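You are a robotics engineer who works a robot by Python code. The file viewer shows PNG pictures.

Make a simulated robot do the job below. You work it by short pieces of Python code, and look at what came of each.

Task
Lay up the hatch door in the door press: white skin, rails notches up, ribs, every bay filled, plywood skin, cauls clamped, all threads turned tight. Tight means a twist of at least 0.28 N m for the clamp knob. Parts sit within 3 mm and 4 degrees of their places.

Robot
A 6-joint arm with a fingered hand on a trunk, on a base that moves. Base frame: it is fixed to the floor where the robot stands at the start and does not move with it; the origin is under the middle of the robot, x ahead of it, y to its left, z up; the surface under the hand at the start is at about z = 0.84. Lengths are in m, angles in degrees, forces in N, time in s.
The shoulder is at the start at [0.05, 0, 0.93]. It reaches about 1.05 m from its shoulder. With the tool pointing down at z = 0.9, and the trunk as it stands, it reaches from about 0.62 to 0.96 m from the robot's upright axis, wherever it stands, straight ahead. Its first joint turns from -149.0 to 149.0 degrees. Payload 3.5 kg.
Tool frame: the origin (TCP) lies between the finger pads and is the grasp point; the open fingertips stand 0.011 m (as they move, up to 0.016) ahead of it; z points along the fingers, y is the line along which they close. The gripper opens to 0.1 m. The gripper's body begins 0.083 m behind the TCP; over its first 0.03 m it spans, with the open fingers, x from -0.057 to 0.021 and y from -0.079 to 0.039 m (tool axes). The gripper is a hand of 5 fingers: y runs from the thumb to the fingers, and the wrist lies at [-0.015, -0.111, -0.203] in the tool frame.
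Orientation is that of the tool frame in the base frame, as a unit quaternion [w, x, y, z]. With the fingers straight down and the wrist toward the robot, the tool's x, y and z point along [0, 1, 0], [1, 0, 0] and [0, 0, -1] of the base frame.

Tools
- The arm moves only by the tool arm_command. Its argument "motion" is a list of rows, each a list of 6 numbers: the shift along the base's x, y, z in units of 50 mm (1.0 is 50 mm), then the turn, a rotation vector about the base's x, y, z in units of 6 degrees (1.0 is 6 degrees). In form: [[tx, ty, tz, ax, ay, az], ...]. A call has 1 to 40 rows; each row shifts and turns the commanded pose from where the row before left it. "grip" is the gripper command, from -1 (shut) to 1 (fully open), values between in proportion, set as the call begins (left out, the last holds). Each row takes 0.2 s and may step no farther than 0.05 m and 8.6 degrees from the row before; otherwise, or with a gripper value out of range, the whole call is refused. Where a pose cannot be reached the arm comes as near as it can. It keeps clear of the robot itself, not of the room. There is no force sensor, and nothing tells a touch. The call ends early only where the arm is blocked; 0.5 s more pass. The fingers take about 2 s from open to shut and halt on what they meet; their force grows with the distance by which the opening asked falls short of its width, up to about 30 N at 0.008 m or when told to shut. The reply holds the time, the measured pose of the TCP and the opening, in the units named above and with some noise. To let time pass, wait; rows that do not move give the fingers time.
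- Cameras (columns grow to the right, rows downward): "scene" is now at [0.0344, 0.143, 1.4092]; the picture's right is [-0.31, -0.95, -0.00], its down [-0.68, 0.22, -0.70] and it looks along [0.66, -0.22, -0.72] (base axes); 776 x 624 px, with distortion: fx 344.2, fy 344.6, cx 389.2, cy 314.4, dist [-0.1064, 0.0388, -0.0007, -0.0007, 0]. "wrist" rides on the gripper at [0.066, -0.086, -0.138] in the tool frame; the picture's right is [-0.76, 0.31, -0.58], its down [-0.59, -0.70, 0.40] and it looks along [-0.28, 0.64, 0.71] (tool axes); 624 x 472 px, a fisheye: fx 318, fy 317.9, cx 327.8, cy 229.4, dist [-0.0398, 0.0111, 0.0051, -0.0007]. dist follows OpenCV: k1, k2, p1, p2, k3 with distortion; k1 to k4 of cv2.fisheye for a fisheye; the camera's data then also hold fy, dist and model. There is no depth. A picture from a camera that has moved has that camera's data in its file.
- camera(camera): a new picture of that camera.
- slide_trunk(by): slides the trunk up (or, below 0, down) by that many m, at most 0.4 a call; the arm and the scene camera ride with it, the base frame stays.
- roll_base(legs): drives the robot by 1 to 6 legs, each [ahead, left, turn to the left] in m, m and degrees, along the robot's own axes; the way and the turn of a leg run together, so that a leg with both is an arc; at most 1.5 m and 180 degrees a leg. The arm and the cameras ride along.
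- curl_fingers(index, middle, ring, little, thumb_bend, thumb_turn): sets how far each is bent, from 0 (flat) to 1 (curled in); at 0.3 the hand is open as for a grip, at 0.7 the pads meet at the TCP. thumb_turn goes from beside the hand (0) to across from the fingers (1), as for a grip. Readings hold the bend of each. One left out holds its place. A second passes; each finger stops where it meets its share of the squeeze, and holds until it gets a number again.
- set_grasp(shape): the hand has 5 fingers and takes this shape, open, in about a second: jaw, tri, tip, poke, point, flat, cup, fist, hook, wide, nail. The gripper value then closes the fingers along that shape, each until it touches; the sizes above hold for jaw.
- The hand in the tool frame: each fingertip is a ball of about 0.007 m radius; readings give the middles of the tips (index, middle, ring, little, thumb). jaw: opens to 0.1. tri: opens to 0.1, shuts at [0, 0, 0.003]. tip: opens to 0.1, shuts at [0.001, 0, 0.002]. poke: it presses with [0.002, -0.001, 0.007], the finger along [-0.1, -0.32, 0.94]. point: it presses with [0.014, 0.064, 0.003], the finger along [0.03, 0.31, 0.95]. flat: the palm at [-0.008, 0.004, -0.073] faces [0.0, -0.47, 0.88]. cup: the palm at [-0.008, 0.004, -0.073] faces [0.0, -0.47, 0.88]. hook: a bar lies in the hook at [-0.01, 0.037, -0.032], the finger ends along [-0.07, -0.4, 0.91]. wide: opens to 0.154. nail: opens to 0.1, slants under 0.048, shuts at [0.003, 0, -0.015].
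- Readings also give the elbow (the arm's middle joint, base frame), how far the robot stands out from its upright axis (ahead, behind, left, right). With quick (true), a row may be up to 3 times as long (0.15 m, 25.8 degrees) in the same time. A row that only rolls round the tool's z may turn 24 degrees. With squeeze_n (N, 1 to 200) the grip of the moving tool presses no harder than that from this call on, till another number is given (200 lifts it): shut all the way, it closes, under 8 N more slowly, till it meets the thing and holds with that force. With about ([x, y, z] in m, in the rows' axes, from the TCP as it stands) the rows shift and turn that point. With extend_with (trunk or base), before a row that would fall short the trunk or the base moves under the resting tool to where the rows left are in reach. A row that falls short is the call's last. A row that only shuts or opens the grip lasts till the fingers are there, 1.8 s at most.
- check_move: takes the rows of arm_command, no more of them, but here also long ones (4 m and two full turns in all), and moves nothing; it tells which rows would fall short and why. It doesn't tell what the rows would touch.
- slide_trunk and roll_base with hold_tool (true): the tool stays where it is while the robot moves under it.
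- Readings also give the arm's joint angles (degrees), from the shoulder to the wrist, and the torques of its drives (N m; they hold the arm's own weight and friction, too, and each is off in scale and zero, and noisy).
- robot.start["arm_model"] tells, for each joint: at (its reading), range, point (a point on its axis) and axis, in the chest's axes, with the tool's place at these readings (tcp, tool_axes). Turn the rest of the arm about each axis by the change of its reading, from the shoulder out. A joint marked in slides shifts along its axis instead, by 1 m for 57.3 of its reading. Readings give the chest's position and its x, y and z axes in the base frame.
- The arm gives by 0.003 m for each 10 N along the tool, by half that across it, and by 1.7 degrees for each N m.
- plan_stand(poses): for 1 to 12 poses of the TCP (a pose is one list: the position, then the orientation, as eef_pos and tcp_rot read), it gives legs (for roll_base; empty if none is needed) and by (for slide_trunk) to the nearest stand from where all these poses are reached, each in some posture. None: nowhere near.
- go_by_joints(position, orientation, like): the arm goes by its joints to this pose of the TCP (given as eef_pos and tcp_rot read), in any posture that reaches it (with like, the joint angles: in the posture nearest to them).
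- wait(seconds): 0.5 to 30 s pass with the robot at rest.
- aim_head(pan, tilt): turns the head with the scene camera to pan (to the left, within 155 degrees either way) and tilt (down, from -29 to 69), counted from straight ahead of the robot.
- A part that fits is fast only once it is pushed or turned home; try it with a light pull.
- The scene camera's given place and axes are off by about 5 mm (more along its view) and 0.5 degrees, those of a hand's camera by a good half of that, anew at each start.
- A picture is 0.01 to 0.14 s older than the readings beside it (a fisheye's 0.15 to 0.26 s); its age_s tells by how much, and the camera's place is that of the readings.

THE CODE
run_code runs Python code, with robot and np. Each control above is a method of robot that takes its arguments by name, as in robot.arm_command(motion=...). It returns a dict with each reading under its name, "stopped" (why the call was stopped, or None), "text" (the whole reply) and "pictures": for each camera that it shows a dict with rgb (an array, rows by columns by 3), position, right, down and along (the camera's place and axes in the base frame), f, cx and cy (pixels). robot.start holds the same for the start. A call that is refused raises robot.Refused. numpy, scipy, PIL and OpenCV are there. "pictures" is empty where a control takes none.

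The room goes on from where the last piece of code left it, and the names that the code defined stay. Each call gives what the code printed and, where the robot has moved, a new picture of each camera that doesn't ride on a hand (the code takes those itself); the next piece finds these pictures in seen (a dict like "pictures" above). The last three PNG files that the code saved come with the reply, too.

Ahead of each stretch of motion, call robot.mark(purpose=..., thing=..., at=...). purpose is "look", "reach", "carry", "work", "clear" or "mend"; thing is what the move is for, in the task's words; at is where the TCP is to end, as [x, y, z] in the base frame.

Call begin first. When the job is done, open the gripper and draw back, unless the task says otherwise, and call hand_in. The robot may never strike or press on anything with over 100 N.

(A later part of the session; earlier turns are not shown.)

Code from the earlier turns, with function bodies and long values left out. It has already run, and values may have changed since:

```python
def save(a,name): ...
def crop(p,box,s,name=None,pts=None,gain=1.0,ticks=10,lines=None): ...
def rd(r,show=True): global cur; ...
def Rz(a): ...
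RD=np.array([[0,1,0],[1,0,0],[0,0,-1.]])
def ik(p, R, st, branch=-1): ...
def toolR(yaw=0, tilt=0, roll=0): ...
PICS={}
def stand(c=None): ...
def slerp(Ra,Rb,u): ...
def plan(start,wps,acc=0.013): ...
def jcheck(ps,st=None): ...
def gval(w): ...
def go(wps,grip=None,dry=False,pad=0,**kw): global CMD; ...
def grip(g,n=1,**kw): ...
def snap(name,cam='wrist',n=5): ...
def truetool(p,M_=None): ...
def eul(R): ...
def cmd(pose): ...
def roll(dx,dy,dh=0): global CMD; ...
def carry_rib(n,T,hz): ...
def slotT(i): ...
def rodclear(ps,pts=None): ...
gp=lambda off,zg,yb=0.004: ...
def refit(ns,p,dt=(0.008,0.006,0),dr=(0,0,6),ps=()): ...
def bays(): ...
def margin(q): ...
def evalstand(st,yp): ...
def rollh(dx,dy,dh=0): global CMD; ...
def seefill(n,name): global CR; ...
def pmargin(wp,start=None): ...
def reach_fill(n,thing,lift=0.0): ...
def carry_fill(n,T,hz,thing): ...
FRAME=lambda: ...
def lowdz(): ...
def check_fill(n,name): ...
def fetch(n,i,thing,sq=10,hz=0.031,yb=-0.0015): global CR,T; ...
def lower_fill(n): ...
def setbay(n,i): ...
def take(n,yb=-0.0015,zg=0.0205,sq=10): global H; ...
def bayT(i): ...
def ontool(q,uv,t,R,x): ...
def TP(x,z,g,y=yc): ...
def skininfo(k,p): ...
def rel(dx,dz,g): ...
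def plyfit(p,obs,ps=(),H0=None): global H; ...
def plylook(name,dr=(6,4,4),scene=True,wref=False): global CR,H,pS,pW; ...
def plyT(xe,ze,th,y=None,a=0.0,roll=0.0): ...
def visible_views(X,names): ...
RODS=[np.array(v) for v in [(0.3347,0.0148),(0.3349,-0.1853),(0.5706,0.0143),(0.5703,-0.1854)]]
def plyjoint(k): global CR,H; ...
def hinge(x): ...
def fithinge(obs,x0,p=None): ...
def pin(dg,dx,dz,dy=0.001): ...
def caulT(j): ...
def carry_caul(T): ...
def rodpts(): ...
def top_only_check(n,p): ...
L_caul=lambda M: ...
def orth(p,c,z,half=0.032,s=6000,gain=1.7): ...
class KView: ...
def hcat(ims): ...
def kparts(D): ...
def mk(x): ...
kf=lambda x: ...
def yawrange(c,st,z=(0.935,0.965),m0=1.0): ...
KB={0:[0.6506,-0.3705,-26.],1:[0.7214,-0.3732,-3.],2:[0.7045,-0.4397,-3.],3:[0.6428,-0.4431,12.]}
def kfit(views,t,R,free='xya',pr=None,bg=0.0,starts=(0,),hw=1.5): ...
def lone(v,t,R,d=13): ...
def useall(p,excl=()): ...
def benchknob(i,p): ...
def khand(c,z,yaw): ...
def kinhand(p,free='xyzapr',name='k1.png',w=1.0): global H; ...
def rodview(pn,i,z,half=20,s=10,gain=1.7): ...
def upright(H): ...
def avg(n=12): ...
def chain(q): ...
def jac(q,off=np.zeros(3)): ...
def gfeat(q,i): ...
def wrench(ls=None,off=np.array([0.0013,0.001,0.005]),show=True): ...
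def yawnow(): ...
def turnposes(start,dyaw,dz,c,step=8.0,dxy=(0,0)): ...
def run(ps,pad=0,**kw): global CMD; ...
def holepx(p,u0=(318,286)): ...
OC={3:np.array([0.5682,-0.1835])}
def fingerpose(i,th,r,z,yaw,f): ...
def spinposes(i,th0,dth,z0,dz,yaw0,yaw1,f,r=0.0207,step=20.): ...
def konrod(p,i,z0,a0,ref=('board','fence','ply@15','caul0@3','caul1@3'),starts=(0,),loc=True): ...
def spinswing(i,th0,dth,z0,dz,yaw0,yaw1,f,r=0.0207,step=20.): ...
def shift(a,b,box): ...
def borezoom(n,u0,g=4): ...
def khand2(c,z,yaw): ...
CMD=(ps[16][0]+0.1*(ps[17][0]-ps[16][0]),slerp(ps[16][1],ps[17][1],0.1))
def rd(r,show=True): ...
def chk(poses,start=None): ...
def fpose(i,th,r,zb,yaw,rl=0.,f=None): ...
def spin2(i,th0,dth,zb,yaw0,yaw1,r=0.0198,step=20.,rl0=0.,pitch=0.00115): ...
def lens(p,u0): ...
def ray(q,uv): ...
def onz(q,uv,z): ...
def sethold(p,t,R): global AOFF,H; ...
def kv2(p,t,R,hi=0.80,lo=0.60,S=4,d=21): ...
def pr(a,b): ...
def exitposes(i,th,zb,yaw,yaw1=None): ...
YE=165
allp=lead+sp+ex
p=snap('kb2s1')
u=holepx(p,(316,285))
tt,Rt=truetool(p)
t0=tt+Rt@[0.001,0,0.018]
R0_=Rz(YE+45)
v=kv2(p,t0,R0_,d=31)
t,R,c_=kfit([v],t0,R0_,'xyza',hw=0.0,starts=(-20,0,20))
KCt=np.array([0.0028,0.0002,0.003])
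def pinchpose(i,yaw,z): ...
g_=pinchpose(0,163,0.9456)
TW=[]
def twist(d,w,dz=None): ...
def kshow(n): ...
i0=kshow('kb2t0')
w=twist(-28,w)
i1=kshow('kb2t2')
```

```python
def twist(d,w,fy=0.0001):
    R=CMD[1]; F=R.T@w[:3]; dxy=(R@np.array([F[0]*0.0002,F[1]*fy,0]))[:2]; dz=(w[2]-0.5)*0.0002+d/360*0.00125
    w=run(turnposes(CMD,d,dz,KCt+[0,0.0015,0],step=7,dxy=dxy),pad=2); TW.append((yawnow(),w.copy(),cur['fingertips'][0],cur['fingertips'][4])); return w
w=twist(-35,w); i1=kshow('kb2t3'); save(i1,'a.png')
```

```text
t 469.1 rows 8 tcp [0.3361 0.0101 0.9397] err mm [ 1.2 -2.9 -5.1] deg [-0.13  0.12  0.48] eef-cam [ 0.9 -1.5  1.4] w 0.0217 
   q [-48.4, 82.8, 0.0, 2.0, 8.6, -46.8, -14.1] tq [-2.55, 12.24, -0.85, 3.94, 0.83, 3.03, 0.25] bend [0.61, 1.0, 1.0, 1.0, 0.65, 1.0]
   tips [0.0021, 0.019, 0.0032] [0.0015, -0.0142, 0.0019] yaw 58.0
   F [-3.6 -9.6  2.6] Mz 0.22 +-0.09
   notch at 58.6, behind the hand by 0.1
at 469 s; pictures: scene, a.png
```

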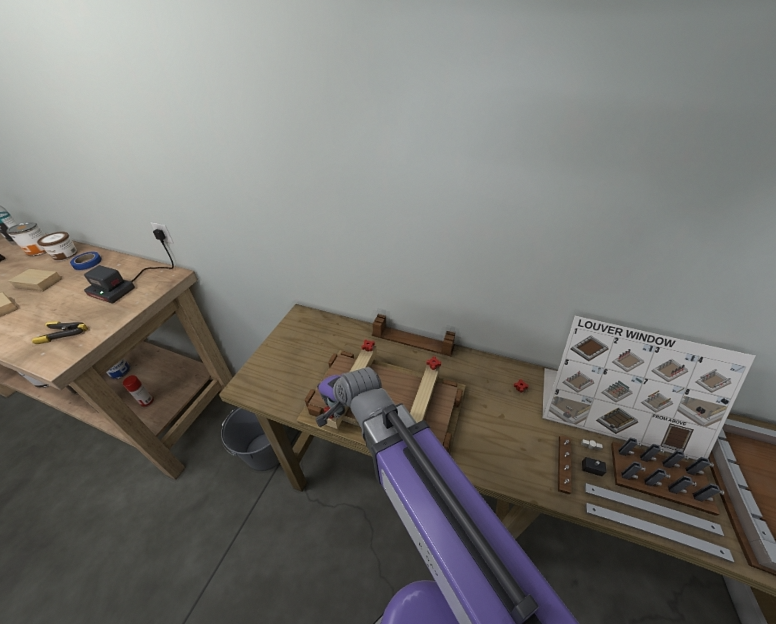

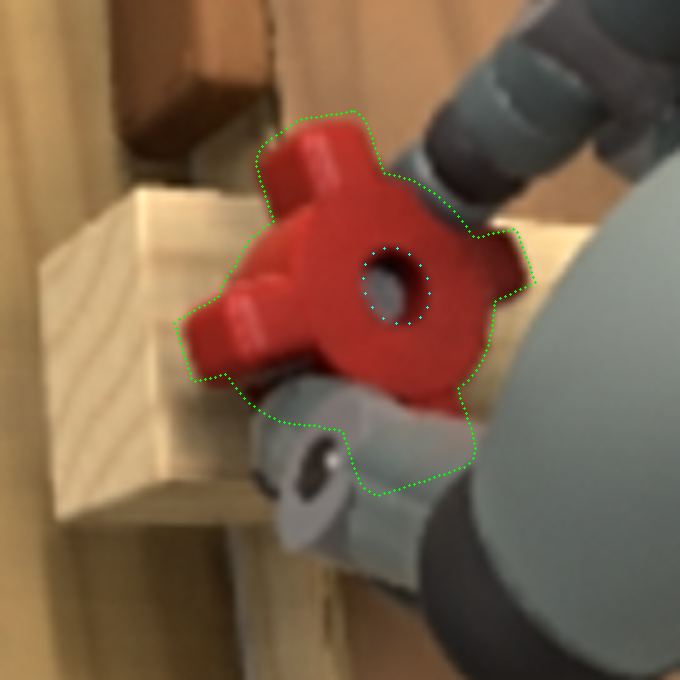

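```python
w=twist(-30,w,fy=0.00015); i1=kshow('kb2t4'); save(i1,'a.png')
```

```text
t 470.9 rows 8 tcp [0.3324 0.0102 0.9391] err mm [-0.5 -0.9 -6. ] deg [-0.19  0.1   0.63] eef-cam [ 0.7 -0.6  0.2] w 0.0214 
   q [-55.2, 82.8, 0.0, 1.9, -20.2, -50.9, 34.9] tq [-0.36, 12.98, -0.44, 2.64, -0.9, 2.3, 0.21] bend [0.61, 1.0, 1.0, 1.0, 0.64, 1.0]
   tips [0.0009, 0.019, 0.0031] [0.0018, -0.0129, 0.0022] yaw 28.0
   F [-5.8 -5.3  1.3] Mz 0.22 +-0.09
   notch at 27.1, behind the hand by -1.5
at 471 s; pictures: scene, a.png
```

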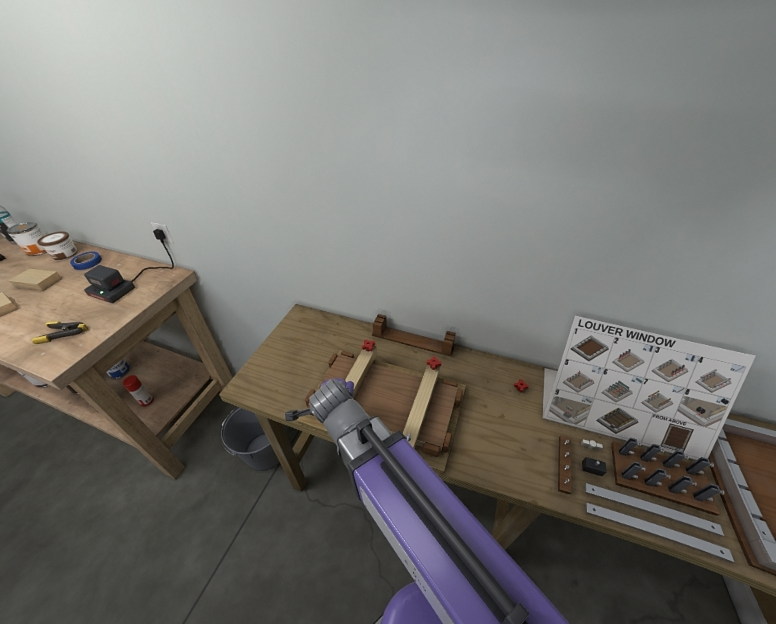

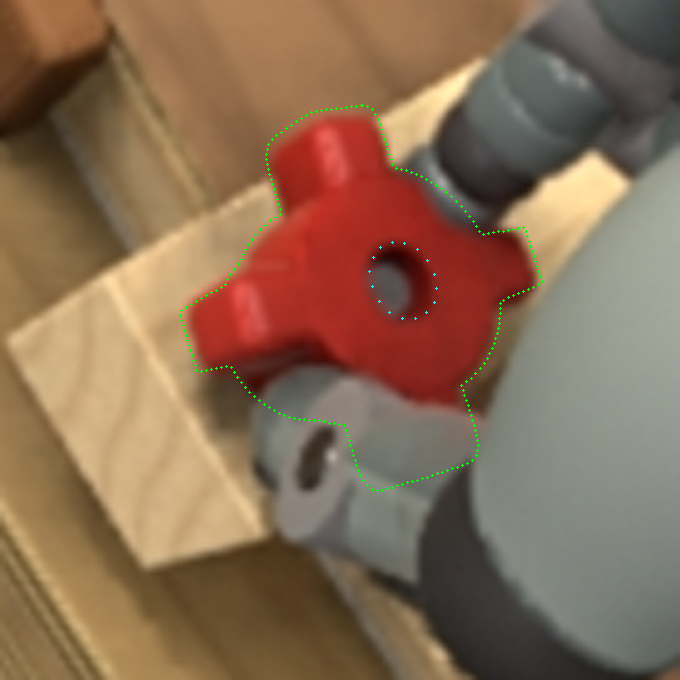

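```python
w=twist(-35,w,fy=0.00015); i1=kshow('kb2t5'); save(hcat([i1,PICS['kb2t5']['rgb']]),'a.png')
```

```text
t 472.8 rows 8 tcp [0.3303 0.0129 0.9397] err mm [ 0.1  2.  -5.4] deg [0.23 0.05 0.62] eef-cam [ 0.6 -1.8 -0.6] w 0.0216 
   q [-61.1, 83.4, 0.0, 4.2, -35.6, -70.9, 75.6] tq [2.68, 11.39, -0.78, -11.67, -2.09, -1.52, -0.07] bend [0.6, 1.0, 1.0, 1.0, 0.65, 1.0]
   tips [0.0023, 0.0188, 0.0022] [-0.0015, -0.0117, 0.0026] yaw -7.0
   F [-1.1  8.4 -1.7] Mz 0.39 +-0.08
   notch at 2.7, behind the hand by 9.1
at 473 s; pictures: scene, a.png
```

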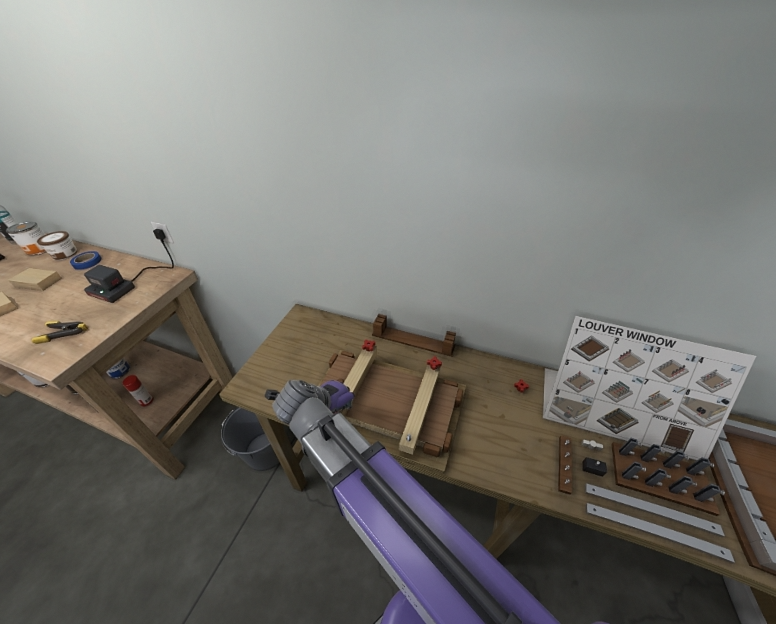

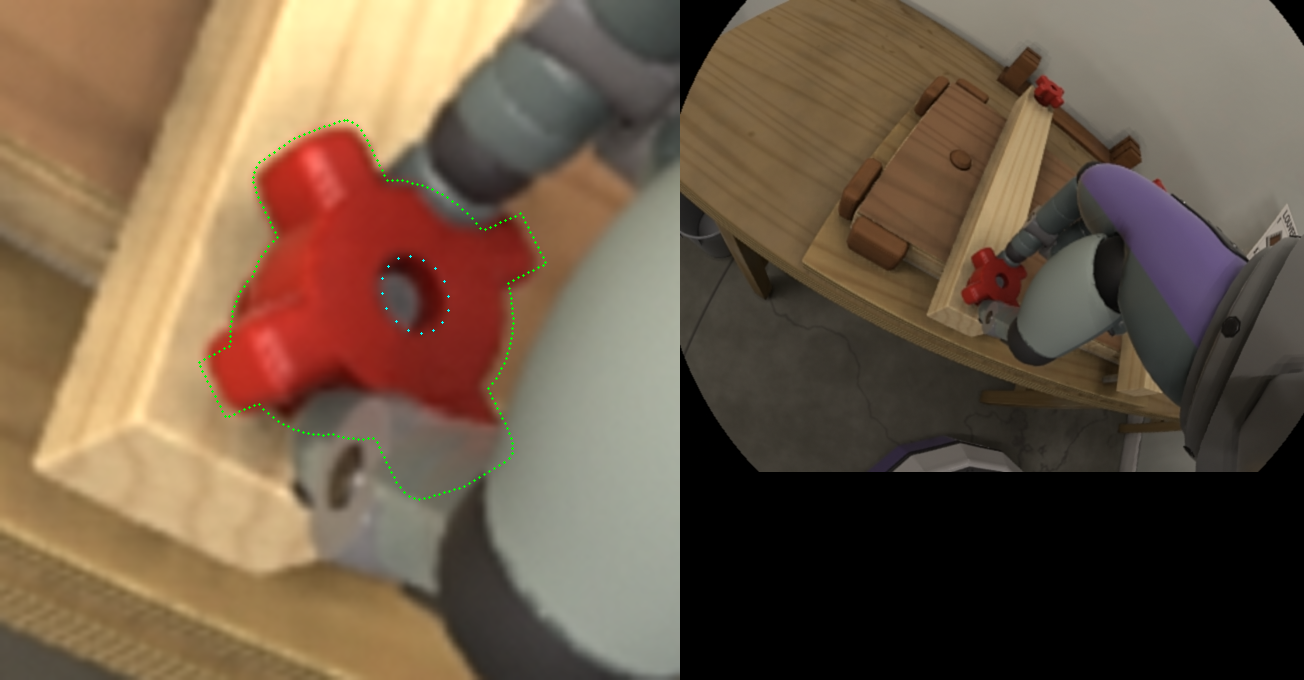

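```python
w=twist(-14,w,fy=0.00015); i1=kshow('kb2t6'); save(i1,'a.png')
```

```text
t 474.0 rows 4 tcp [0.3292 0.0147 0.9397] err mm [-0.3  1.5 -5. ] deg [-0.06 -0.34  0.96] eef-cam [ 0.5 -2.6  0.3] w 0.0212 
   q [-62.4, 83.6, 0.0, 5.7, -37.4, -80.0, 87.9] tq [2.7, 10.96, -0.14, -10.64, -2.01, -1.53, 0.06] bend [0.6, 1.0, 1.0, 1.0, 0.65, 1.0]
   tips [0.0023, 0.0188, 0.0022] [-0.0031, -0.0119, 0.0019] yaw -21.0
   F [-1.7  7.5  0.1] Mz 0.42 +-0.08
   notch at -8.3, behind the hand by 11.7
at 474 s; pictures: scene, a.png
```

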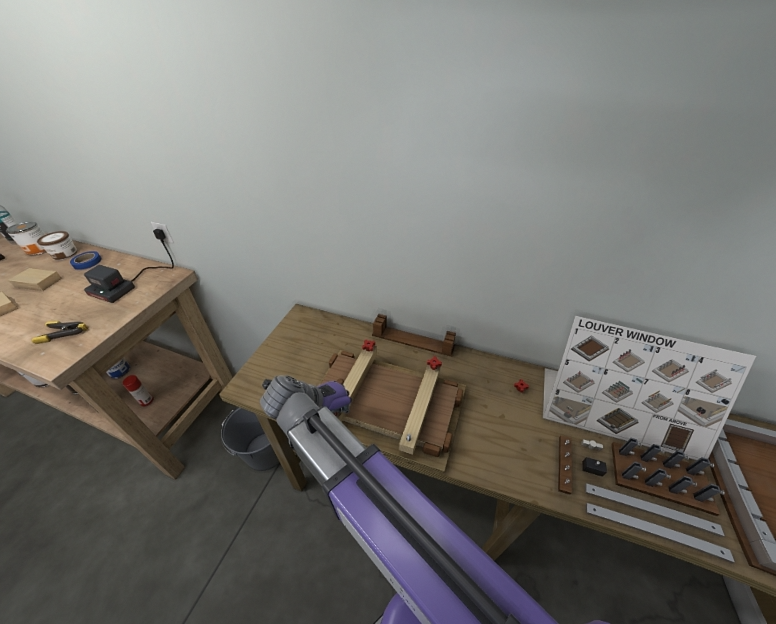

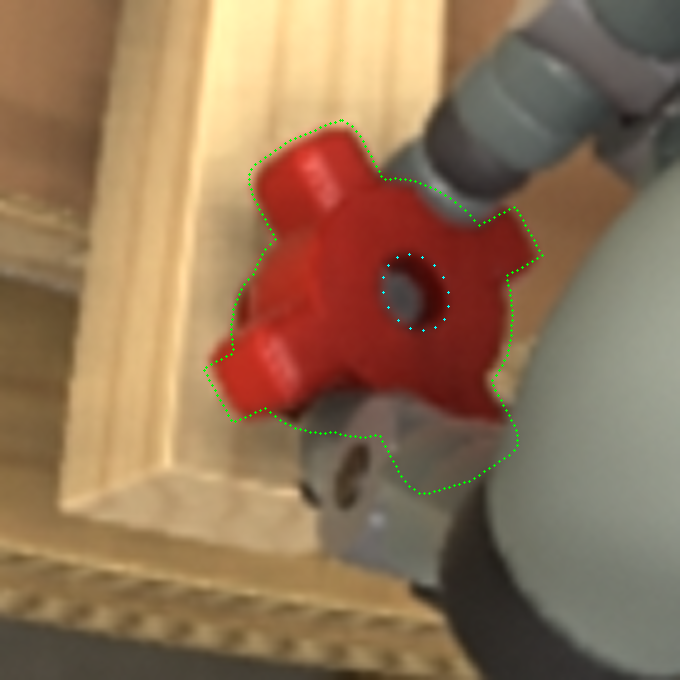

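```python
w=twist(-16,w,fy=0.00015); i1=kshow('kb2t7'); save(i1,'a.png')
```

```text
t 475.4 rows 6 tcp [0.3294 0.0165 0.9391] err mm [ 0.4  1.1 -5.5] deg [ 0.16 -0.34  1.04] eef-cam [ 1.5 -1.6  0.4] w 0.0211 
   q [-62.9, 84.0, 0.0, 7.5, -36.6, -90.1, 100.8] tq [1.31, 12.15, -0.93, -7.62, -1.51, -1.18, 0.3] bend [0.6, 1.0, 1.0, 1.0, 0.65, 1.0]
   tips [0.0022, 0.0193, 0.0041] [-0.004, -0.0116, 0.0013] yaw -37.0
   F [-0.9  4.1  0.3] Mz 0.59 +-0.08
   notch at -21.9, behind the hand by 14.0
at 475 s; pictures: scene, a.png
```

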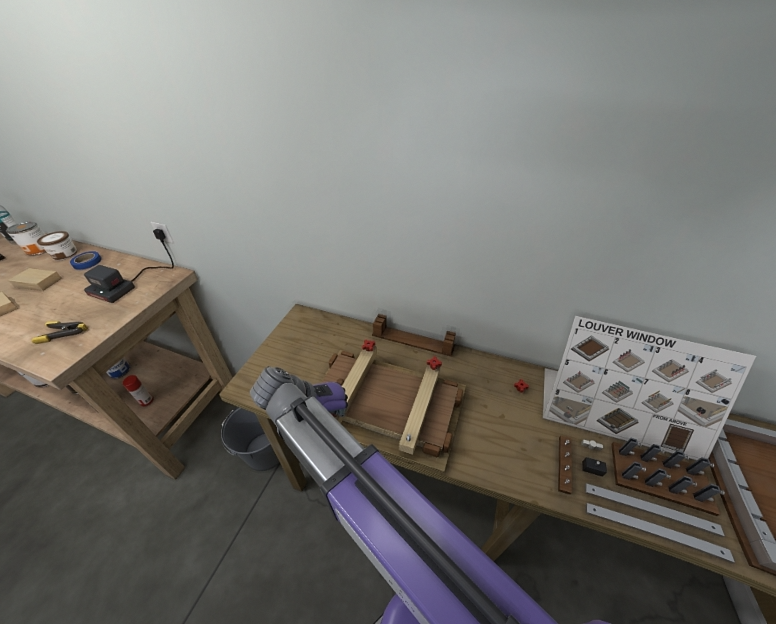

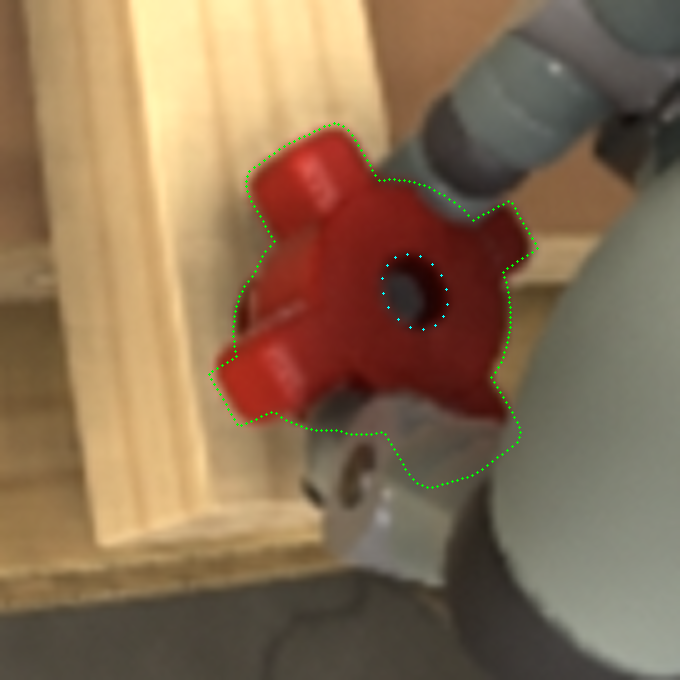

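```python
pp=PICS['kb1s2']; t0=np.r_[RODS[2],0.9225]; v=lone(KView(pp,t0+[0,0,0.011]),t0,Rz(44),25); t,R,c_=kfit([v],t0,Rz(44),'xya',hw=0,starts=(-20,0,20)); N2=eul(R)[0]+45; print('far knob notch',N2,t.round(4))
OC[2]=np.array([0.5687,0.0165])
robot.mark(purpose="clear",thing="clamp knob",at=[0.335,0.015,0.97])
g_=pinchpose(0,-27,0.9452)
run([(CMD[0]+(g_[0]-CMD[0])*u,slerp(CMD[1],g_[1],u)) for u in(0.5,1)],pad=2,grip=gval(0.052)); print(cur['fingertips'])
Y2=122; hv=pinchpose(2,Y2,0.9675)
wp=[(CMD[0]+[0.003,0,0.03],CMD[1],0.02,0.012),(np.array([0.46,0.016,0.982]),toolR(45),0.045,0.04),(hv[0]+[-0.005,0,0.006],hv[1],0.045,0.005),(hv[0],hv[1],0.01)]
m=pmargin(wp); tx=chk(plan(CMD,wp)); print(m,tx)
if m[0]>0.8 and tx.startswith('every') and cur['fingertips'][0][1]>0.028:
    robot.mark(purpose="reach",thing="clamp knob",at=[0.5706,0.0143,0.942])
    go(wp,pad=2); wrench(); p=snap('kb1t0')
    tt,Rt=truetool(p); v=lone(KView(p,t0+[0,0,0.011]),t0,Rz(N2-45),25); t,R,c_=kfit([v],t0,Rz(N2-45),'xya',hw=0); print('knob',t.round(4),eul(R)[0]+45,'in tool',(Rt.T@(t-tt)).round(4)); save(hcat([v.show(t,R,z=5),p['rgb']]),'a.png')
```

```text
far knob notch 95.46000000000001 [0.5705 0.0123 0.9225]
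t 476.7 rows 4 tcp [0.3332 0.0138 0.9402] err mm [ 1.9 -1.  -5. ] deg [-0.26  0.03 -0.08] eef-cam [-0.1 -0.6 -0.8] w 0.0616 
   q [-62.4, 83.9, 0.0, 6.6, -37.0, -84.8, 93.0] tq [-1.6, 13.03, -0.52, -4.09, -1.0, 0.13, 0.0] bend [0.44, 0.93, 0.96, 0.98, 0.45, 1.0]
   tips [-0.0006, 0.0374, 0.0036] [0.0003, -0.0364, 0.0017] yaw -27.0
   F [ 0.3 -0.6 -0. ] Mz 0.13 +-0.08
[[-0.0006, 0.0374, 0.0036], [-0.0093, -0.0131, -0.0356], [-0.0246, -0.0179, -0.0454], [-0.0332, -0.0162, -0.0533], [0.0003, -0.0364, 0.0017]]
(np.float64(2.625992737624557), np.float64(0.015601604213527074), 22) every row is in reach
t 482.0 rows 24 tcp [0.5738 0.0162 0.9625] err mm [ 2.6 -1.6 -5. ] deg [-0.04  0.27 -0.02] eef-cam [ 0.3  1.6 -0.9] w 0.0512 
   q [-30.4, 87.0, 0.0, 18.5, 37.0, -88.8, -93.2] tq [-1.08, 17.23, -0.41, -2.48, 0.62, 0.19, -0.04] bend [0.48, 0.91, 0.93, 0.96, 0.48, 1.0]
   F [-0.2 -0.2  0.2] Mz 0.07 +-0.08
knob [0.5712 0.0161 0.9225] 94.67 in tool [0.0021 0.0013 0.04  ]
at 482 s; pictures: scene, a.png
```

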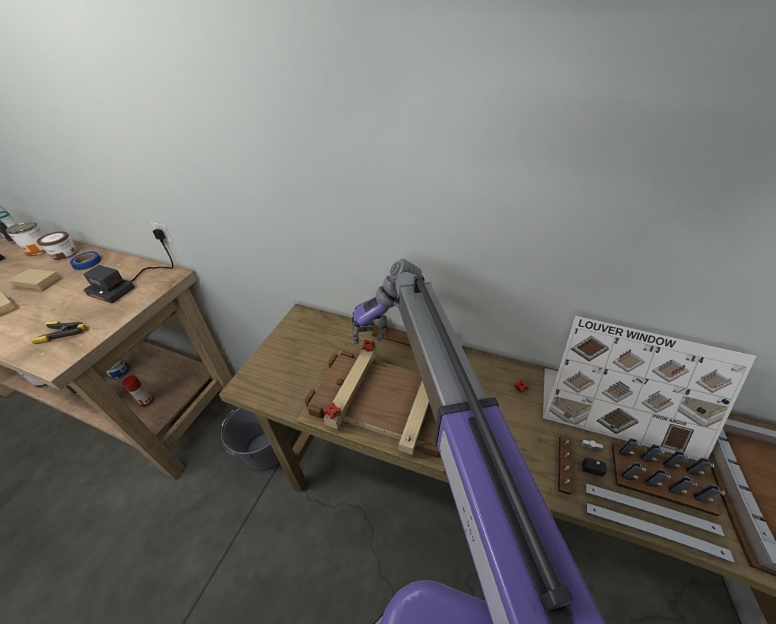

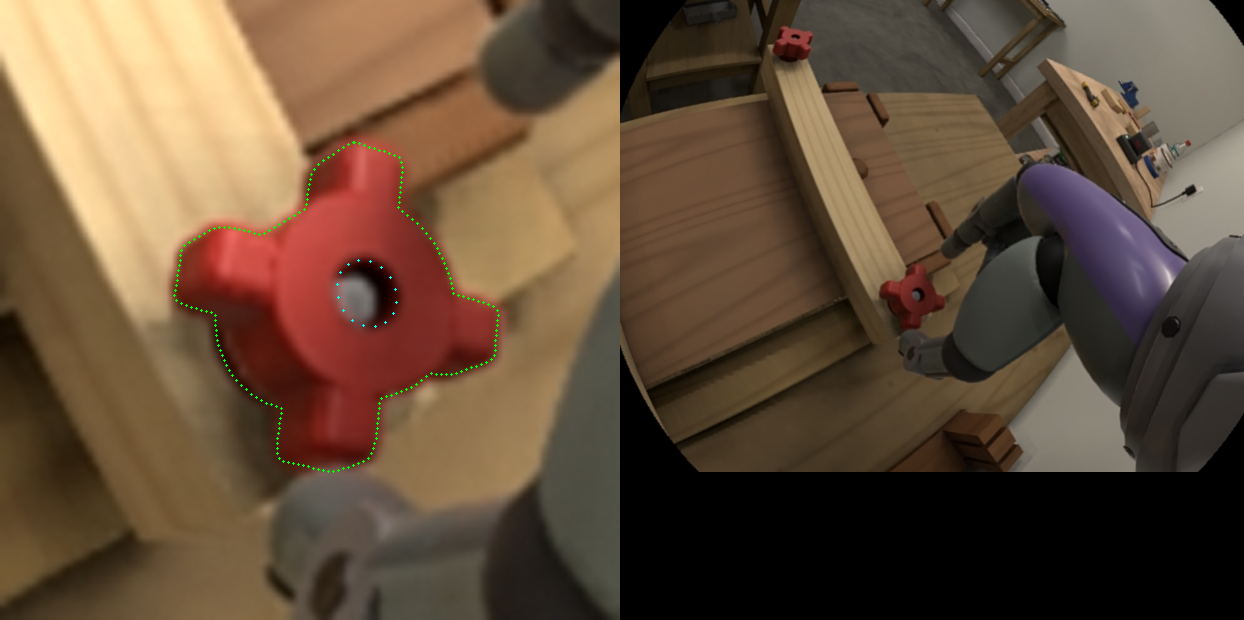

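```python
OC[2]=OC[2]+[-0.0008,0.0002]; zb=0.9425
ps=[fpose(2,150,0.029,zb+0.020,Y2),fpose(2,178,0.024,zb+0.015,Y2),fpose(2,185,0.0215,zb+0.008,Y2),fpose(2,185,0.0205,zb+0.002,Y2)]+[fpose(2,th,0.0198,zb,Y2) for th in(178,162,144,126,112,106)]
ps+=[fpose(2,112,0.025,zb,Y2),fpose(2,119,0.031,zb,Y2),pinchpose(2,Y2,0.946)]
m=min(margin(q) for q in jcheck(ps)[0]); tx=chk(ps); print(m,tx); assert m>0.5 and tx.startswith('every')
robot.mark(purpose="work",thing="clamp knob",at=[float(x) for x in ps[-1][0]])
run(ps,pad=2); save(kshow('kb1t1'),'a.png'); print(holepx(PICS['kb1t1'],(317,285)))
```

```text
1.3863018218607408 every row is in reach
t 485.1 rows 15 tcp [0.5721 0.017  0.9408] err mm [ 1.7 -1.  -5.2] deg [-0.01  0.14 -0.01] eef-cam [ 0.6 -1.  -0.1] w 0.0511 
   q [-30.5, 85.5, 0.0, 18.5, 37.0, -87.5, -94.0] tq [-0.75, 18.05, -1.18, -4.24, 0.83, -0.01, -0.09] bend [0.49, 0.91, 0.93, 0.96, 0.49, 1.0]
   tips [-0.0004, 0.0317, 0.0042] [0.0001, -0.0336, 0.0026] yaw 122.0
   F [ 0.1  0.4 -1.3] Mz -0.00 +-0.08
   notch at 126.0, behind the hand by 4.0
[319.26 284.79]
at 485 s; pictures: scene, a.png
```

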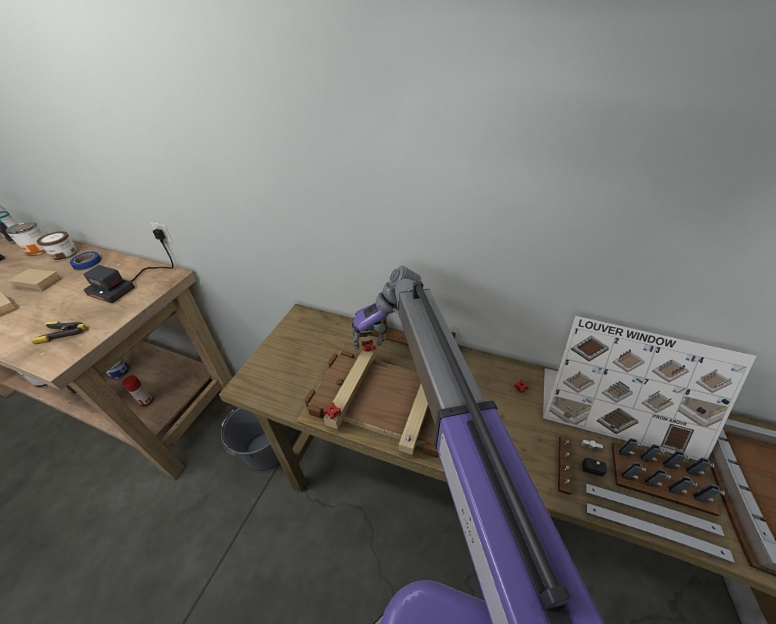

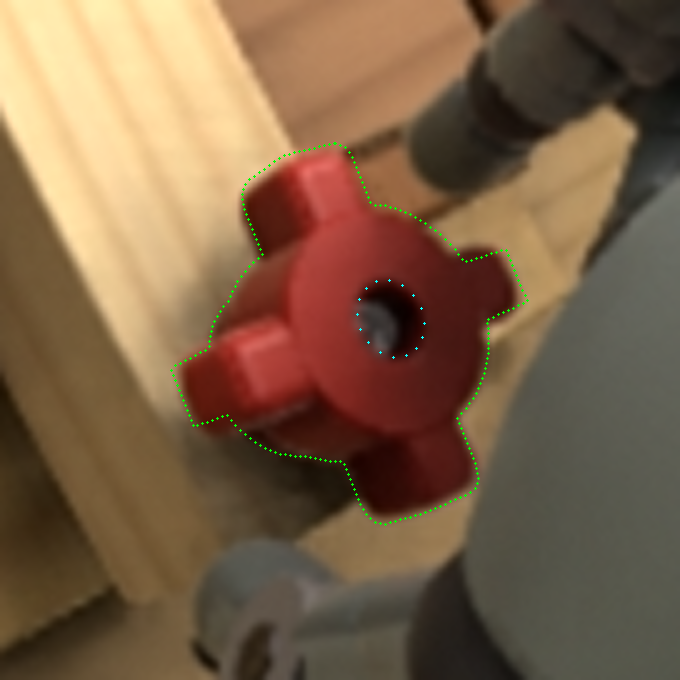

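```python
grip(-1,squeeze_n=200); w=wrench()
def twist(d,w,fy=0.00015,i=2):
    R=CMD[1]; F=R.T@w[:3]; dxy=(R@np.array([F[0]*0.0002,F[1]*fy,0]))[:2]; dz=(w[2]-0.5)*0.0002+d/360*0.00125
    tp=np.array(cur['fingertips']); my=(tp[0,1]+tp[4,1])/2
    ps=turnposes(CMD,d,dz,KCt+[0,my,0],step=7,dxy=dxy); tx=chk(ps); assert tx.startswith('every'),tx
    w=run(ps,pad=2); TW.append((yawnow(),w.copy(),cur['fingertips'][0],cur['fingertips'][4])); return w
w=twist(-60,w); save(kshow('kb1t2'),'a.png')
```

```text
t 487.3 rows 1 tcp [0.5727 0.0169 0.9406] err mm [ 2.3 -1.1 -5.4] deg [0.01 0.21 0.06] eef-cam [ 1.3  0.1 -1.3] w 0.0225 
   q [-30.4, 85.5, 0.0, 18.5, 37.1, -87.6, -94.1] tq [-0.68, 18.29, -1.14, 0.84, 0.88, 1.09, -0.25] bend [0.64, 0.95, 0.97, 1.0, 0.61, 1.0]
   tips [[0.0008, 0.0145, 0.0029], [-0.0082, -0.0147, -0.0393], [-0.0225, -0.0175, -0.0462], [-0.0319, -0.0178, -0.0547], [0.0007, -0.0182, 0.0023]]
   F [-3.7 -2.6  0. ] Mz -0.00 +-0.08
t 489.9 rows 12 tcp [0.5732 0.0144 0.9404] err mm [ 1.8 -0.4 -5.3] deg [0.04 0.25 0.54] eef-cam [ 0.7 -0.8  0. ] w 0.0151 
   q [-33.3, 84.8, 0.0, 12.6, 21.7, -53.7, -37.4] tq [-0.24, 16.56, -0.87, -4.21, 0.04, 1.8, 0.05] bend [0.63, 1.0, 1.0, 1.0, 0.65, 1.0]
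   tips [0.0008, 0.0145, 0.0029] [-0.0005, -0.0177, 0.0021] yaw 62.0
   F [-1.6  0.2 -1.1] Mz 0.31 +-0.09
   notch at 67.3, behind the hand by 4.8
at 490 s; pictures: scene, a.png
```

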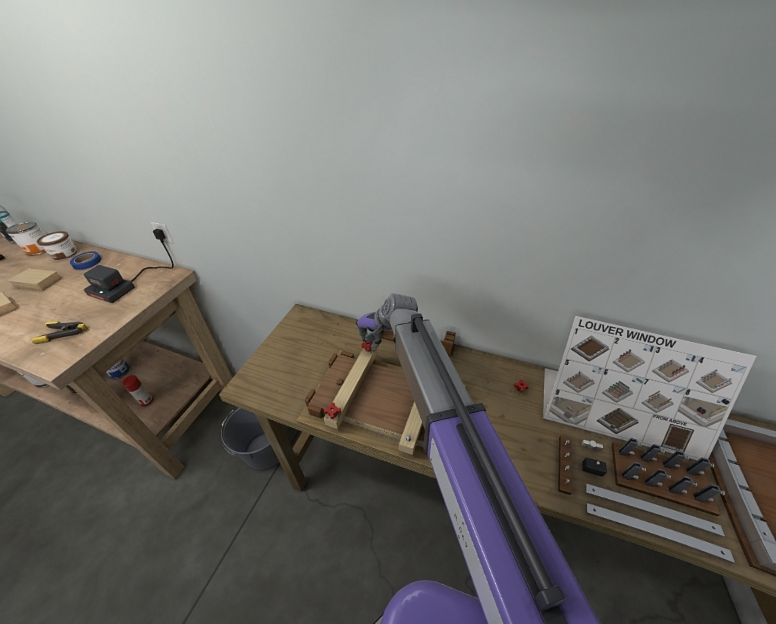

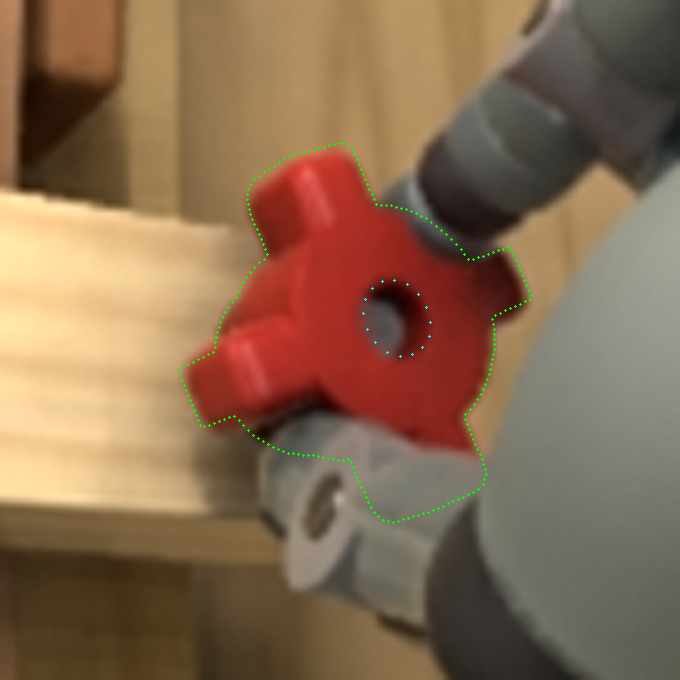

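```python
w=twist(-42,w); save(kshow('kb1t3'),'a.png')
```

```text
t 491.7 rows 9 tcp [0.5717 0.0131 0.9397] err mm [ 1.5  0.4 -5.5] deg [ 0.14 -0.01  0.55] eef-cam [ 1.3 -2.4 -0. ] w 0.0145 
   q [-39.8, 84.6, 0.0, 11.4, -14.7, -50.0, 25.1] tq [1.92, 16.44, -1.1, -5.53, -1.24, 1.09, 0.09] bend [0.64, 1.0, 1.0, 1.0, 0.65, 1.0]
   tips [0.0025, 0.0143, 0.0029] [-0.0005, -0.0177, 0.0021] yaw 20.0
   F [-1.7  3.3 -2. ] Mz 0.37 +-0.09
   notch at 30.4, behind the hand by 9.9
at 492 s; pictures: scene, a.png
```

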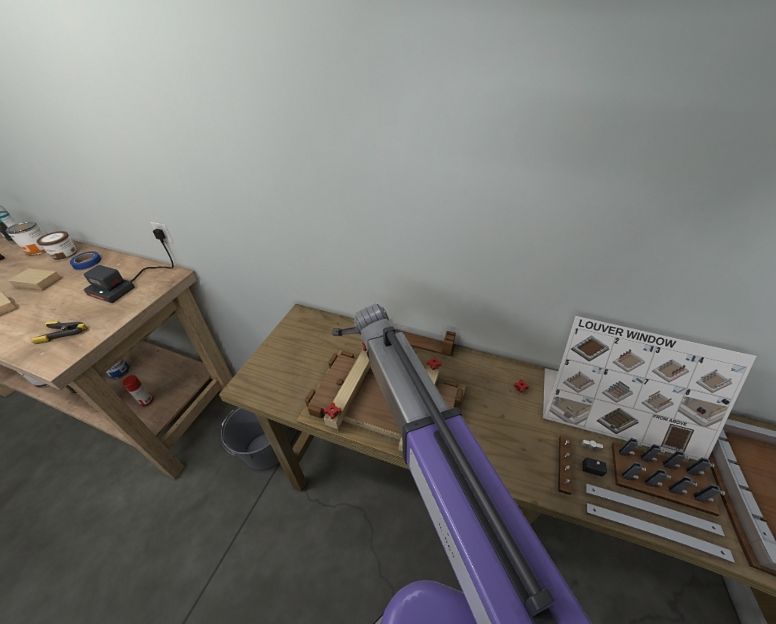

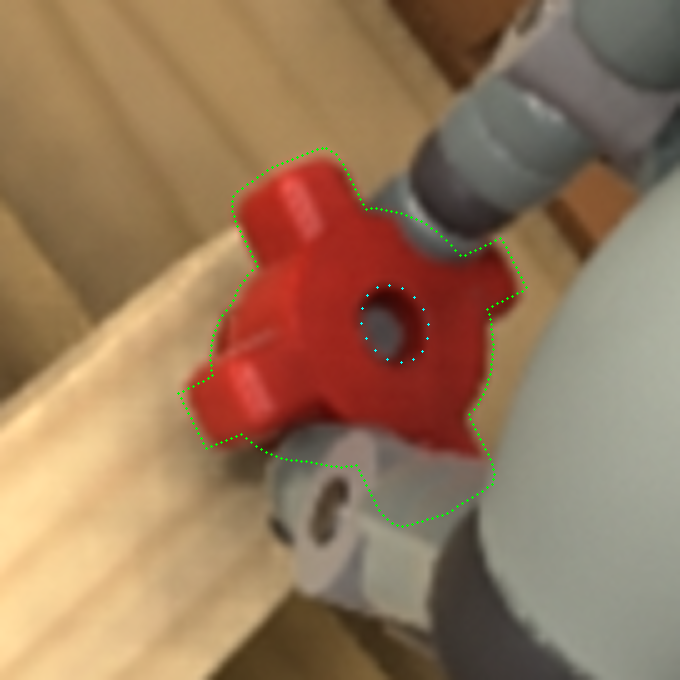

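```python
w=twist(-36,w); save(kshow('kb1t4'),'a.png')
```

```text
t 493.8 rows 9 tcp [0.5714 0.0174 0.9397] err mm [ 3.2  5.  -4.9] deg [ 0.66 -0.55  1.88] eef-cam [ 0.3 -2.6  0.1] w 0.0123 
   q [-44.7, 84.9, 0.0, 13.3, -33.7, -66.7, 67.7] tq [7.43, 13.78, -0.87, -22.28, -2.99, -4.46, 0.07] bend [0.65, 1.0, 1.0, 1.0, 0.65, 1.0]
   tips [0.0047, 0.0137, 0.0028] [-0.009, -0.0153, 0.0003] yaw -16.0
   F [ 7.4 19.  -4.1] Mz 1.18 +-0.08
   notch at 22.5, behind the hand by 36.6
at 494 s; pictures: scene, a.png
```

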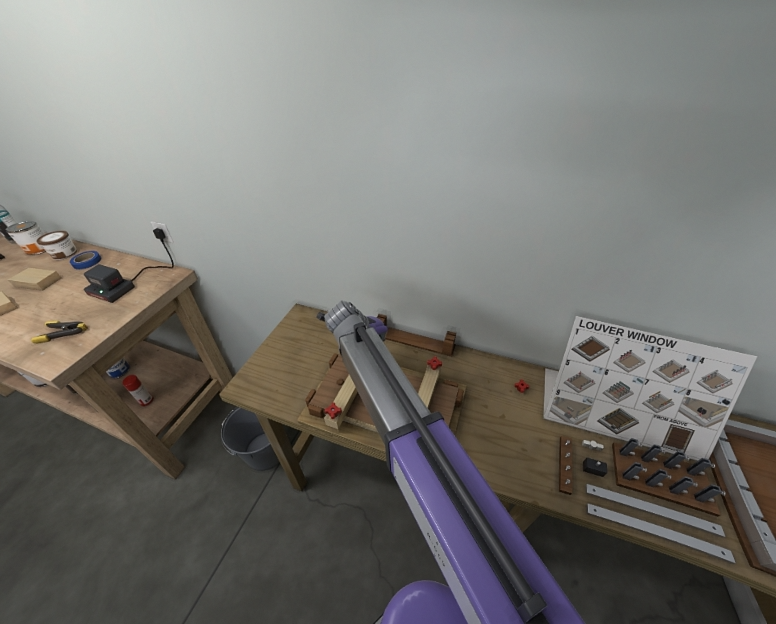

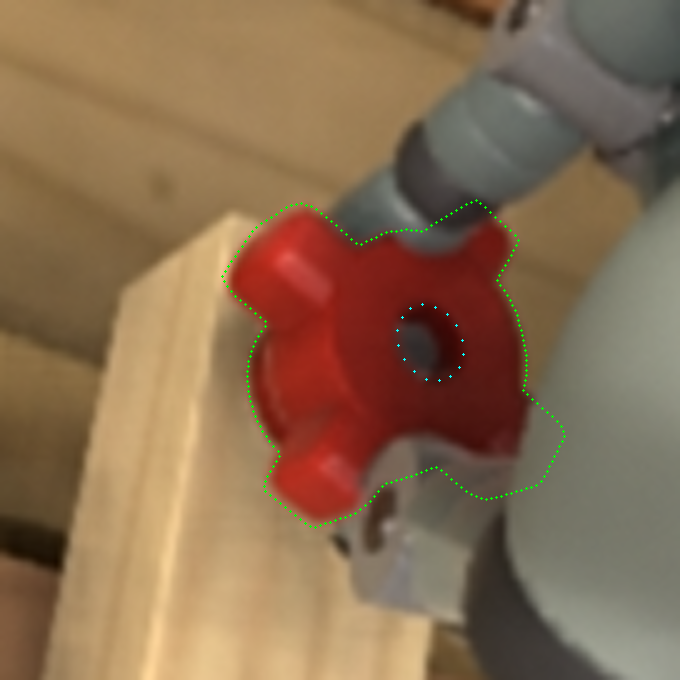

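```python
robot.mark(purpose="clear",thing="clamp knob",at=[0.57,0.015,0.975])
g_=pinchpose(2,8,0.9455)
run([(CMD[0]+(g_[0]-CMD[0])*u,slerp(CMD[1],g_[1],u)) for u in(0.33,0.67,1)],pad=2,grip=gval(0.052)); print(cur['fingertips'])
assert cur['fingertips'][0][1]>0.026 and cur['fingertips'][4][1]<-0.026
wp=[(CMD[0]+[0,0,0.03],CMD[1],0.02,0.012),(CMD[0]+[0.01,-0.02,0.042],toolR(-20,0,-3),0.035)]
m=pmargin(wp); tx=chk(plan(CMD,wp)); print(m,tx); assert m[0]>0.8 and tx.startswith('every')
go(wp,pad=2); p=snap('kb1t5'); s=snap('kb1t5s','scene',8); save(p['rgb']*1.3,'a.png')
Rg=toolR(-37,0,-8); pg=np.array([KB[3][0],KB[3][1],0.8555])-Rg@[0.0009,-0.0005,0.003]
robot.mark(purpose="reach",thing="clamp knob",at=[float(x) for x in pg])
roll(0,-0.19); print(stand())
```

```text
t 495.2 rows 5 tcp [0.5705 0.0131 0.941 ] err mm [ 2.4 -0.8 -4.5] deg [-0.04 -0.31  0.22] eef-cam [ 0.5 -0.8 -0.5] w 0.0528 
   q [-41.9, 84.7, 0.0, 11.8, -24.1, -54.9, 42.3] tq [-1.24, 15.31, -0.81, -3.74, -0.56, 1.05, -0.17] bend [0.47, 0.93, 0.96, 0.98, 0.49, 1.0]
   tips [0.0003, 0.0351, 0.0041] [-0.0011, -0.0329, 0.0037] yaw 8.0
   F [-0.1 -0.3  0.3] Mz -0.08 +-0.09
[[0.0003, 0.0351, 0.0041], [-0.0087, -0.0122, -0.0348], [-0.0223, -0.0182, -0.0441], [-0.0333, -0.0172, -0.0524], [-0.0011, -0.0329, 0.0037]]
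(np.float64(20.65283840298784), np.float64(0.016361810669615805), 8) every row is in reach
t 497.4 rows 10 tcp [ 0.5797 -0.0068  0.9826] err mm [ 1.7 -0.7 -4.9] deg [0.23 0.39 0.15] eef-cam [ 0.9 -1.6  1. ] w 0.052 
   q [-43.8, 88.5, 0.0, 13.9, -34.6, -75.4, 67.5] tq [-1.35, 16.12, -0.97, -0.49, -0.97, 0.51, -0.32] bend [0.48, 0.91, 0.93, 0.96, 0.48, 1.0]
{'stopped': None, 'time_s': 499.2, 'eef_pos': [0.5808, -0.1966, 0.9818], 'tcp_rot': [0.015, 0.818, 0.574, -0.021], 'gripper_width': 0.0522, 'bend': [0.48, 0.91, 0.93, 0.96, 0.48, 1.0], 'joint angles': [-43.9, 88.4, 0.0, 13.8, -35.1, -75.2, 67.7], 'joint torques': [-1.29, 16.03, -0.55, -1.94, -0.84, 0.53, -0.1], 'robot x, y, heading': [-0.1012, -0.6629, -0.2], 'chest position': [-0.097, -0.6606, 1.2074]}
[0.724, 0.333, 0.593, 0.31]
t 499.2 rows 0 tcp [ 0.5819 -0.1962  0.983 ] err mm [ 2.3 -0.8 -4.5] deg [ 0.12 -0.1   0.18] eef-cam [-1.1 -0.4 -1.2] w 0.0522 
   q [-43.9, 88.4, 0.0, 13.8, -35.1, -75.2, 67.7] tq [-1.29, 16.03, -0.55, -1.94, -0.84, 0.53, -0.1] bend [0.48, 0.91, 0.93, 0.96, 0.48, 1.0]
(-0.097, -0.6606, np.float64(-0.27501762954037706), 1.2074)
at 499 s; pictures: scene, a.png
```

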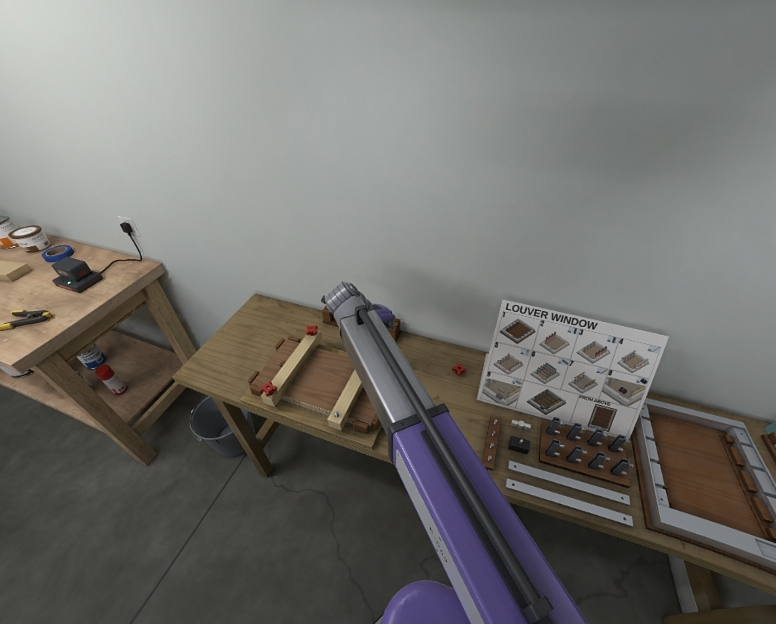

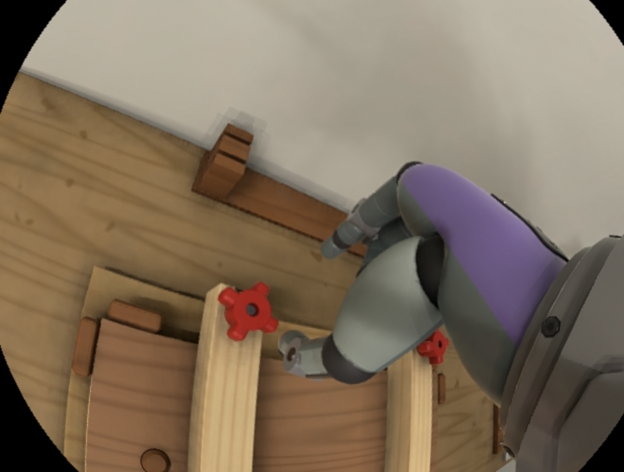

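```python
st=stand()
for rl in(0,-8): print(rl,[(a,round(float(margin(ik(np.r_[RODS[1],0.95],toolR(a,0,rl),st,-1))),1)) for a in (180,170,160,90,70,50,30,10,-60,-70,-80,-90)])
print('rod3',yawrange(RODS[3],st,z=(0.94,0.965)))
CR=(np.array([-0.003,0.0012,0.0042]),Rz(0.1))
pre=cmd((pg+[-0.001,0.005,0.036],Rg))
wp=[(np.array([0.615,-0.30,0.975]),pre[1],0.04,0.04),(pre[0]+[-0.004,0.028,0.012],pre[1],0.035,0.02),(pre[0],pre[1],0.02)]
m=pmargin(wp); tx=chk(plan(CMD,wp)); print(m,tx); assert m[0]>1 and tx.startswith('every')
go(wp,grip=gval(0.040),pad=2); wrench()
p=snap('kb3'); s=snap('kb3s','scene',16); t,R,im=benchknob(3,p); save(hcat([im,p['rgb']*1.3]),'a.png'); print(cur['fingertips'])
```

```text
0 [(180, 3.8), (170, 8.1), (160, 12.8), (90, 14.0), (70, 7.9), (50, 4.8), (30, 5.5), (10, 9.7), (-60, 11.1), (-70, 6.4), (-80, 2.2), (-90, -1.4)]
-8 [(180, 7.7), (170, 12.6), (160, 18.0), (90, 9.3), (70, 5.3), (50, 5.0), (30, 8.3), (10, 14.6), (-60, 5.9), (-70, 1.6), (-80, -2.0), (-90, -4.8)]
rod3 [[-65, 125]]
(np.float64(20.11010655375661), np.float64(0.030020811747863554), 10) every row is in reach
t 501.7 rows 12 tcp [ 0.6396 -0.4386  0.8942] err mm [ 0.4 -0.2 -4.6] deg [ 0.16 -0.07  0.15] eef-cam [ 1.1 -1.   0.2] w 0.0415 
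   q [-26.4, 80.8, 0.0, 11.7, -37.7, -72.4, 69.4] tq [-0.74, 14.45, -0.67, -7.09, -1.03, 0.39, -0.05] bend [0.53, 0.91, 0.93, 0.96, 0.54, 1.0]
   F [-0.2  0.4  0.4] Mz 0.04 +-0.08
knob 3 [ 0.6418 -0.4444  0.8403] [7.8 0.  0. ] 121
[[0.0003, 0.0265, 0.0045], [-0.0091, -0.0123, -0.0314], [-0.0238, -0.0174, -0.0403], [-0.0328, -0.0158, -0.0493], [0.0006, -0.0281, 0.0035]]
at 502 s; pictures: scene, a.png
```

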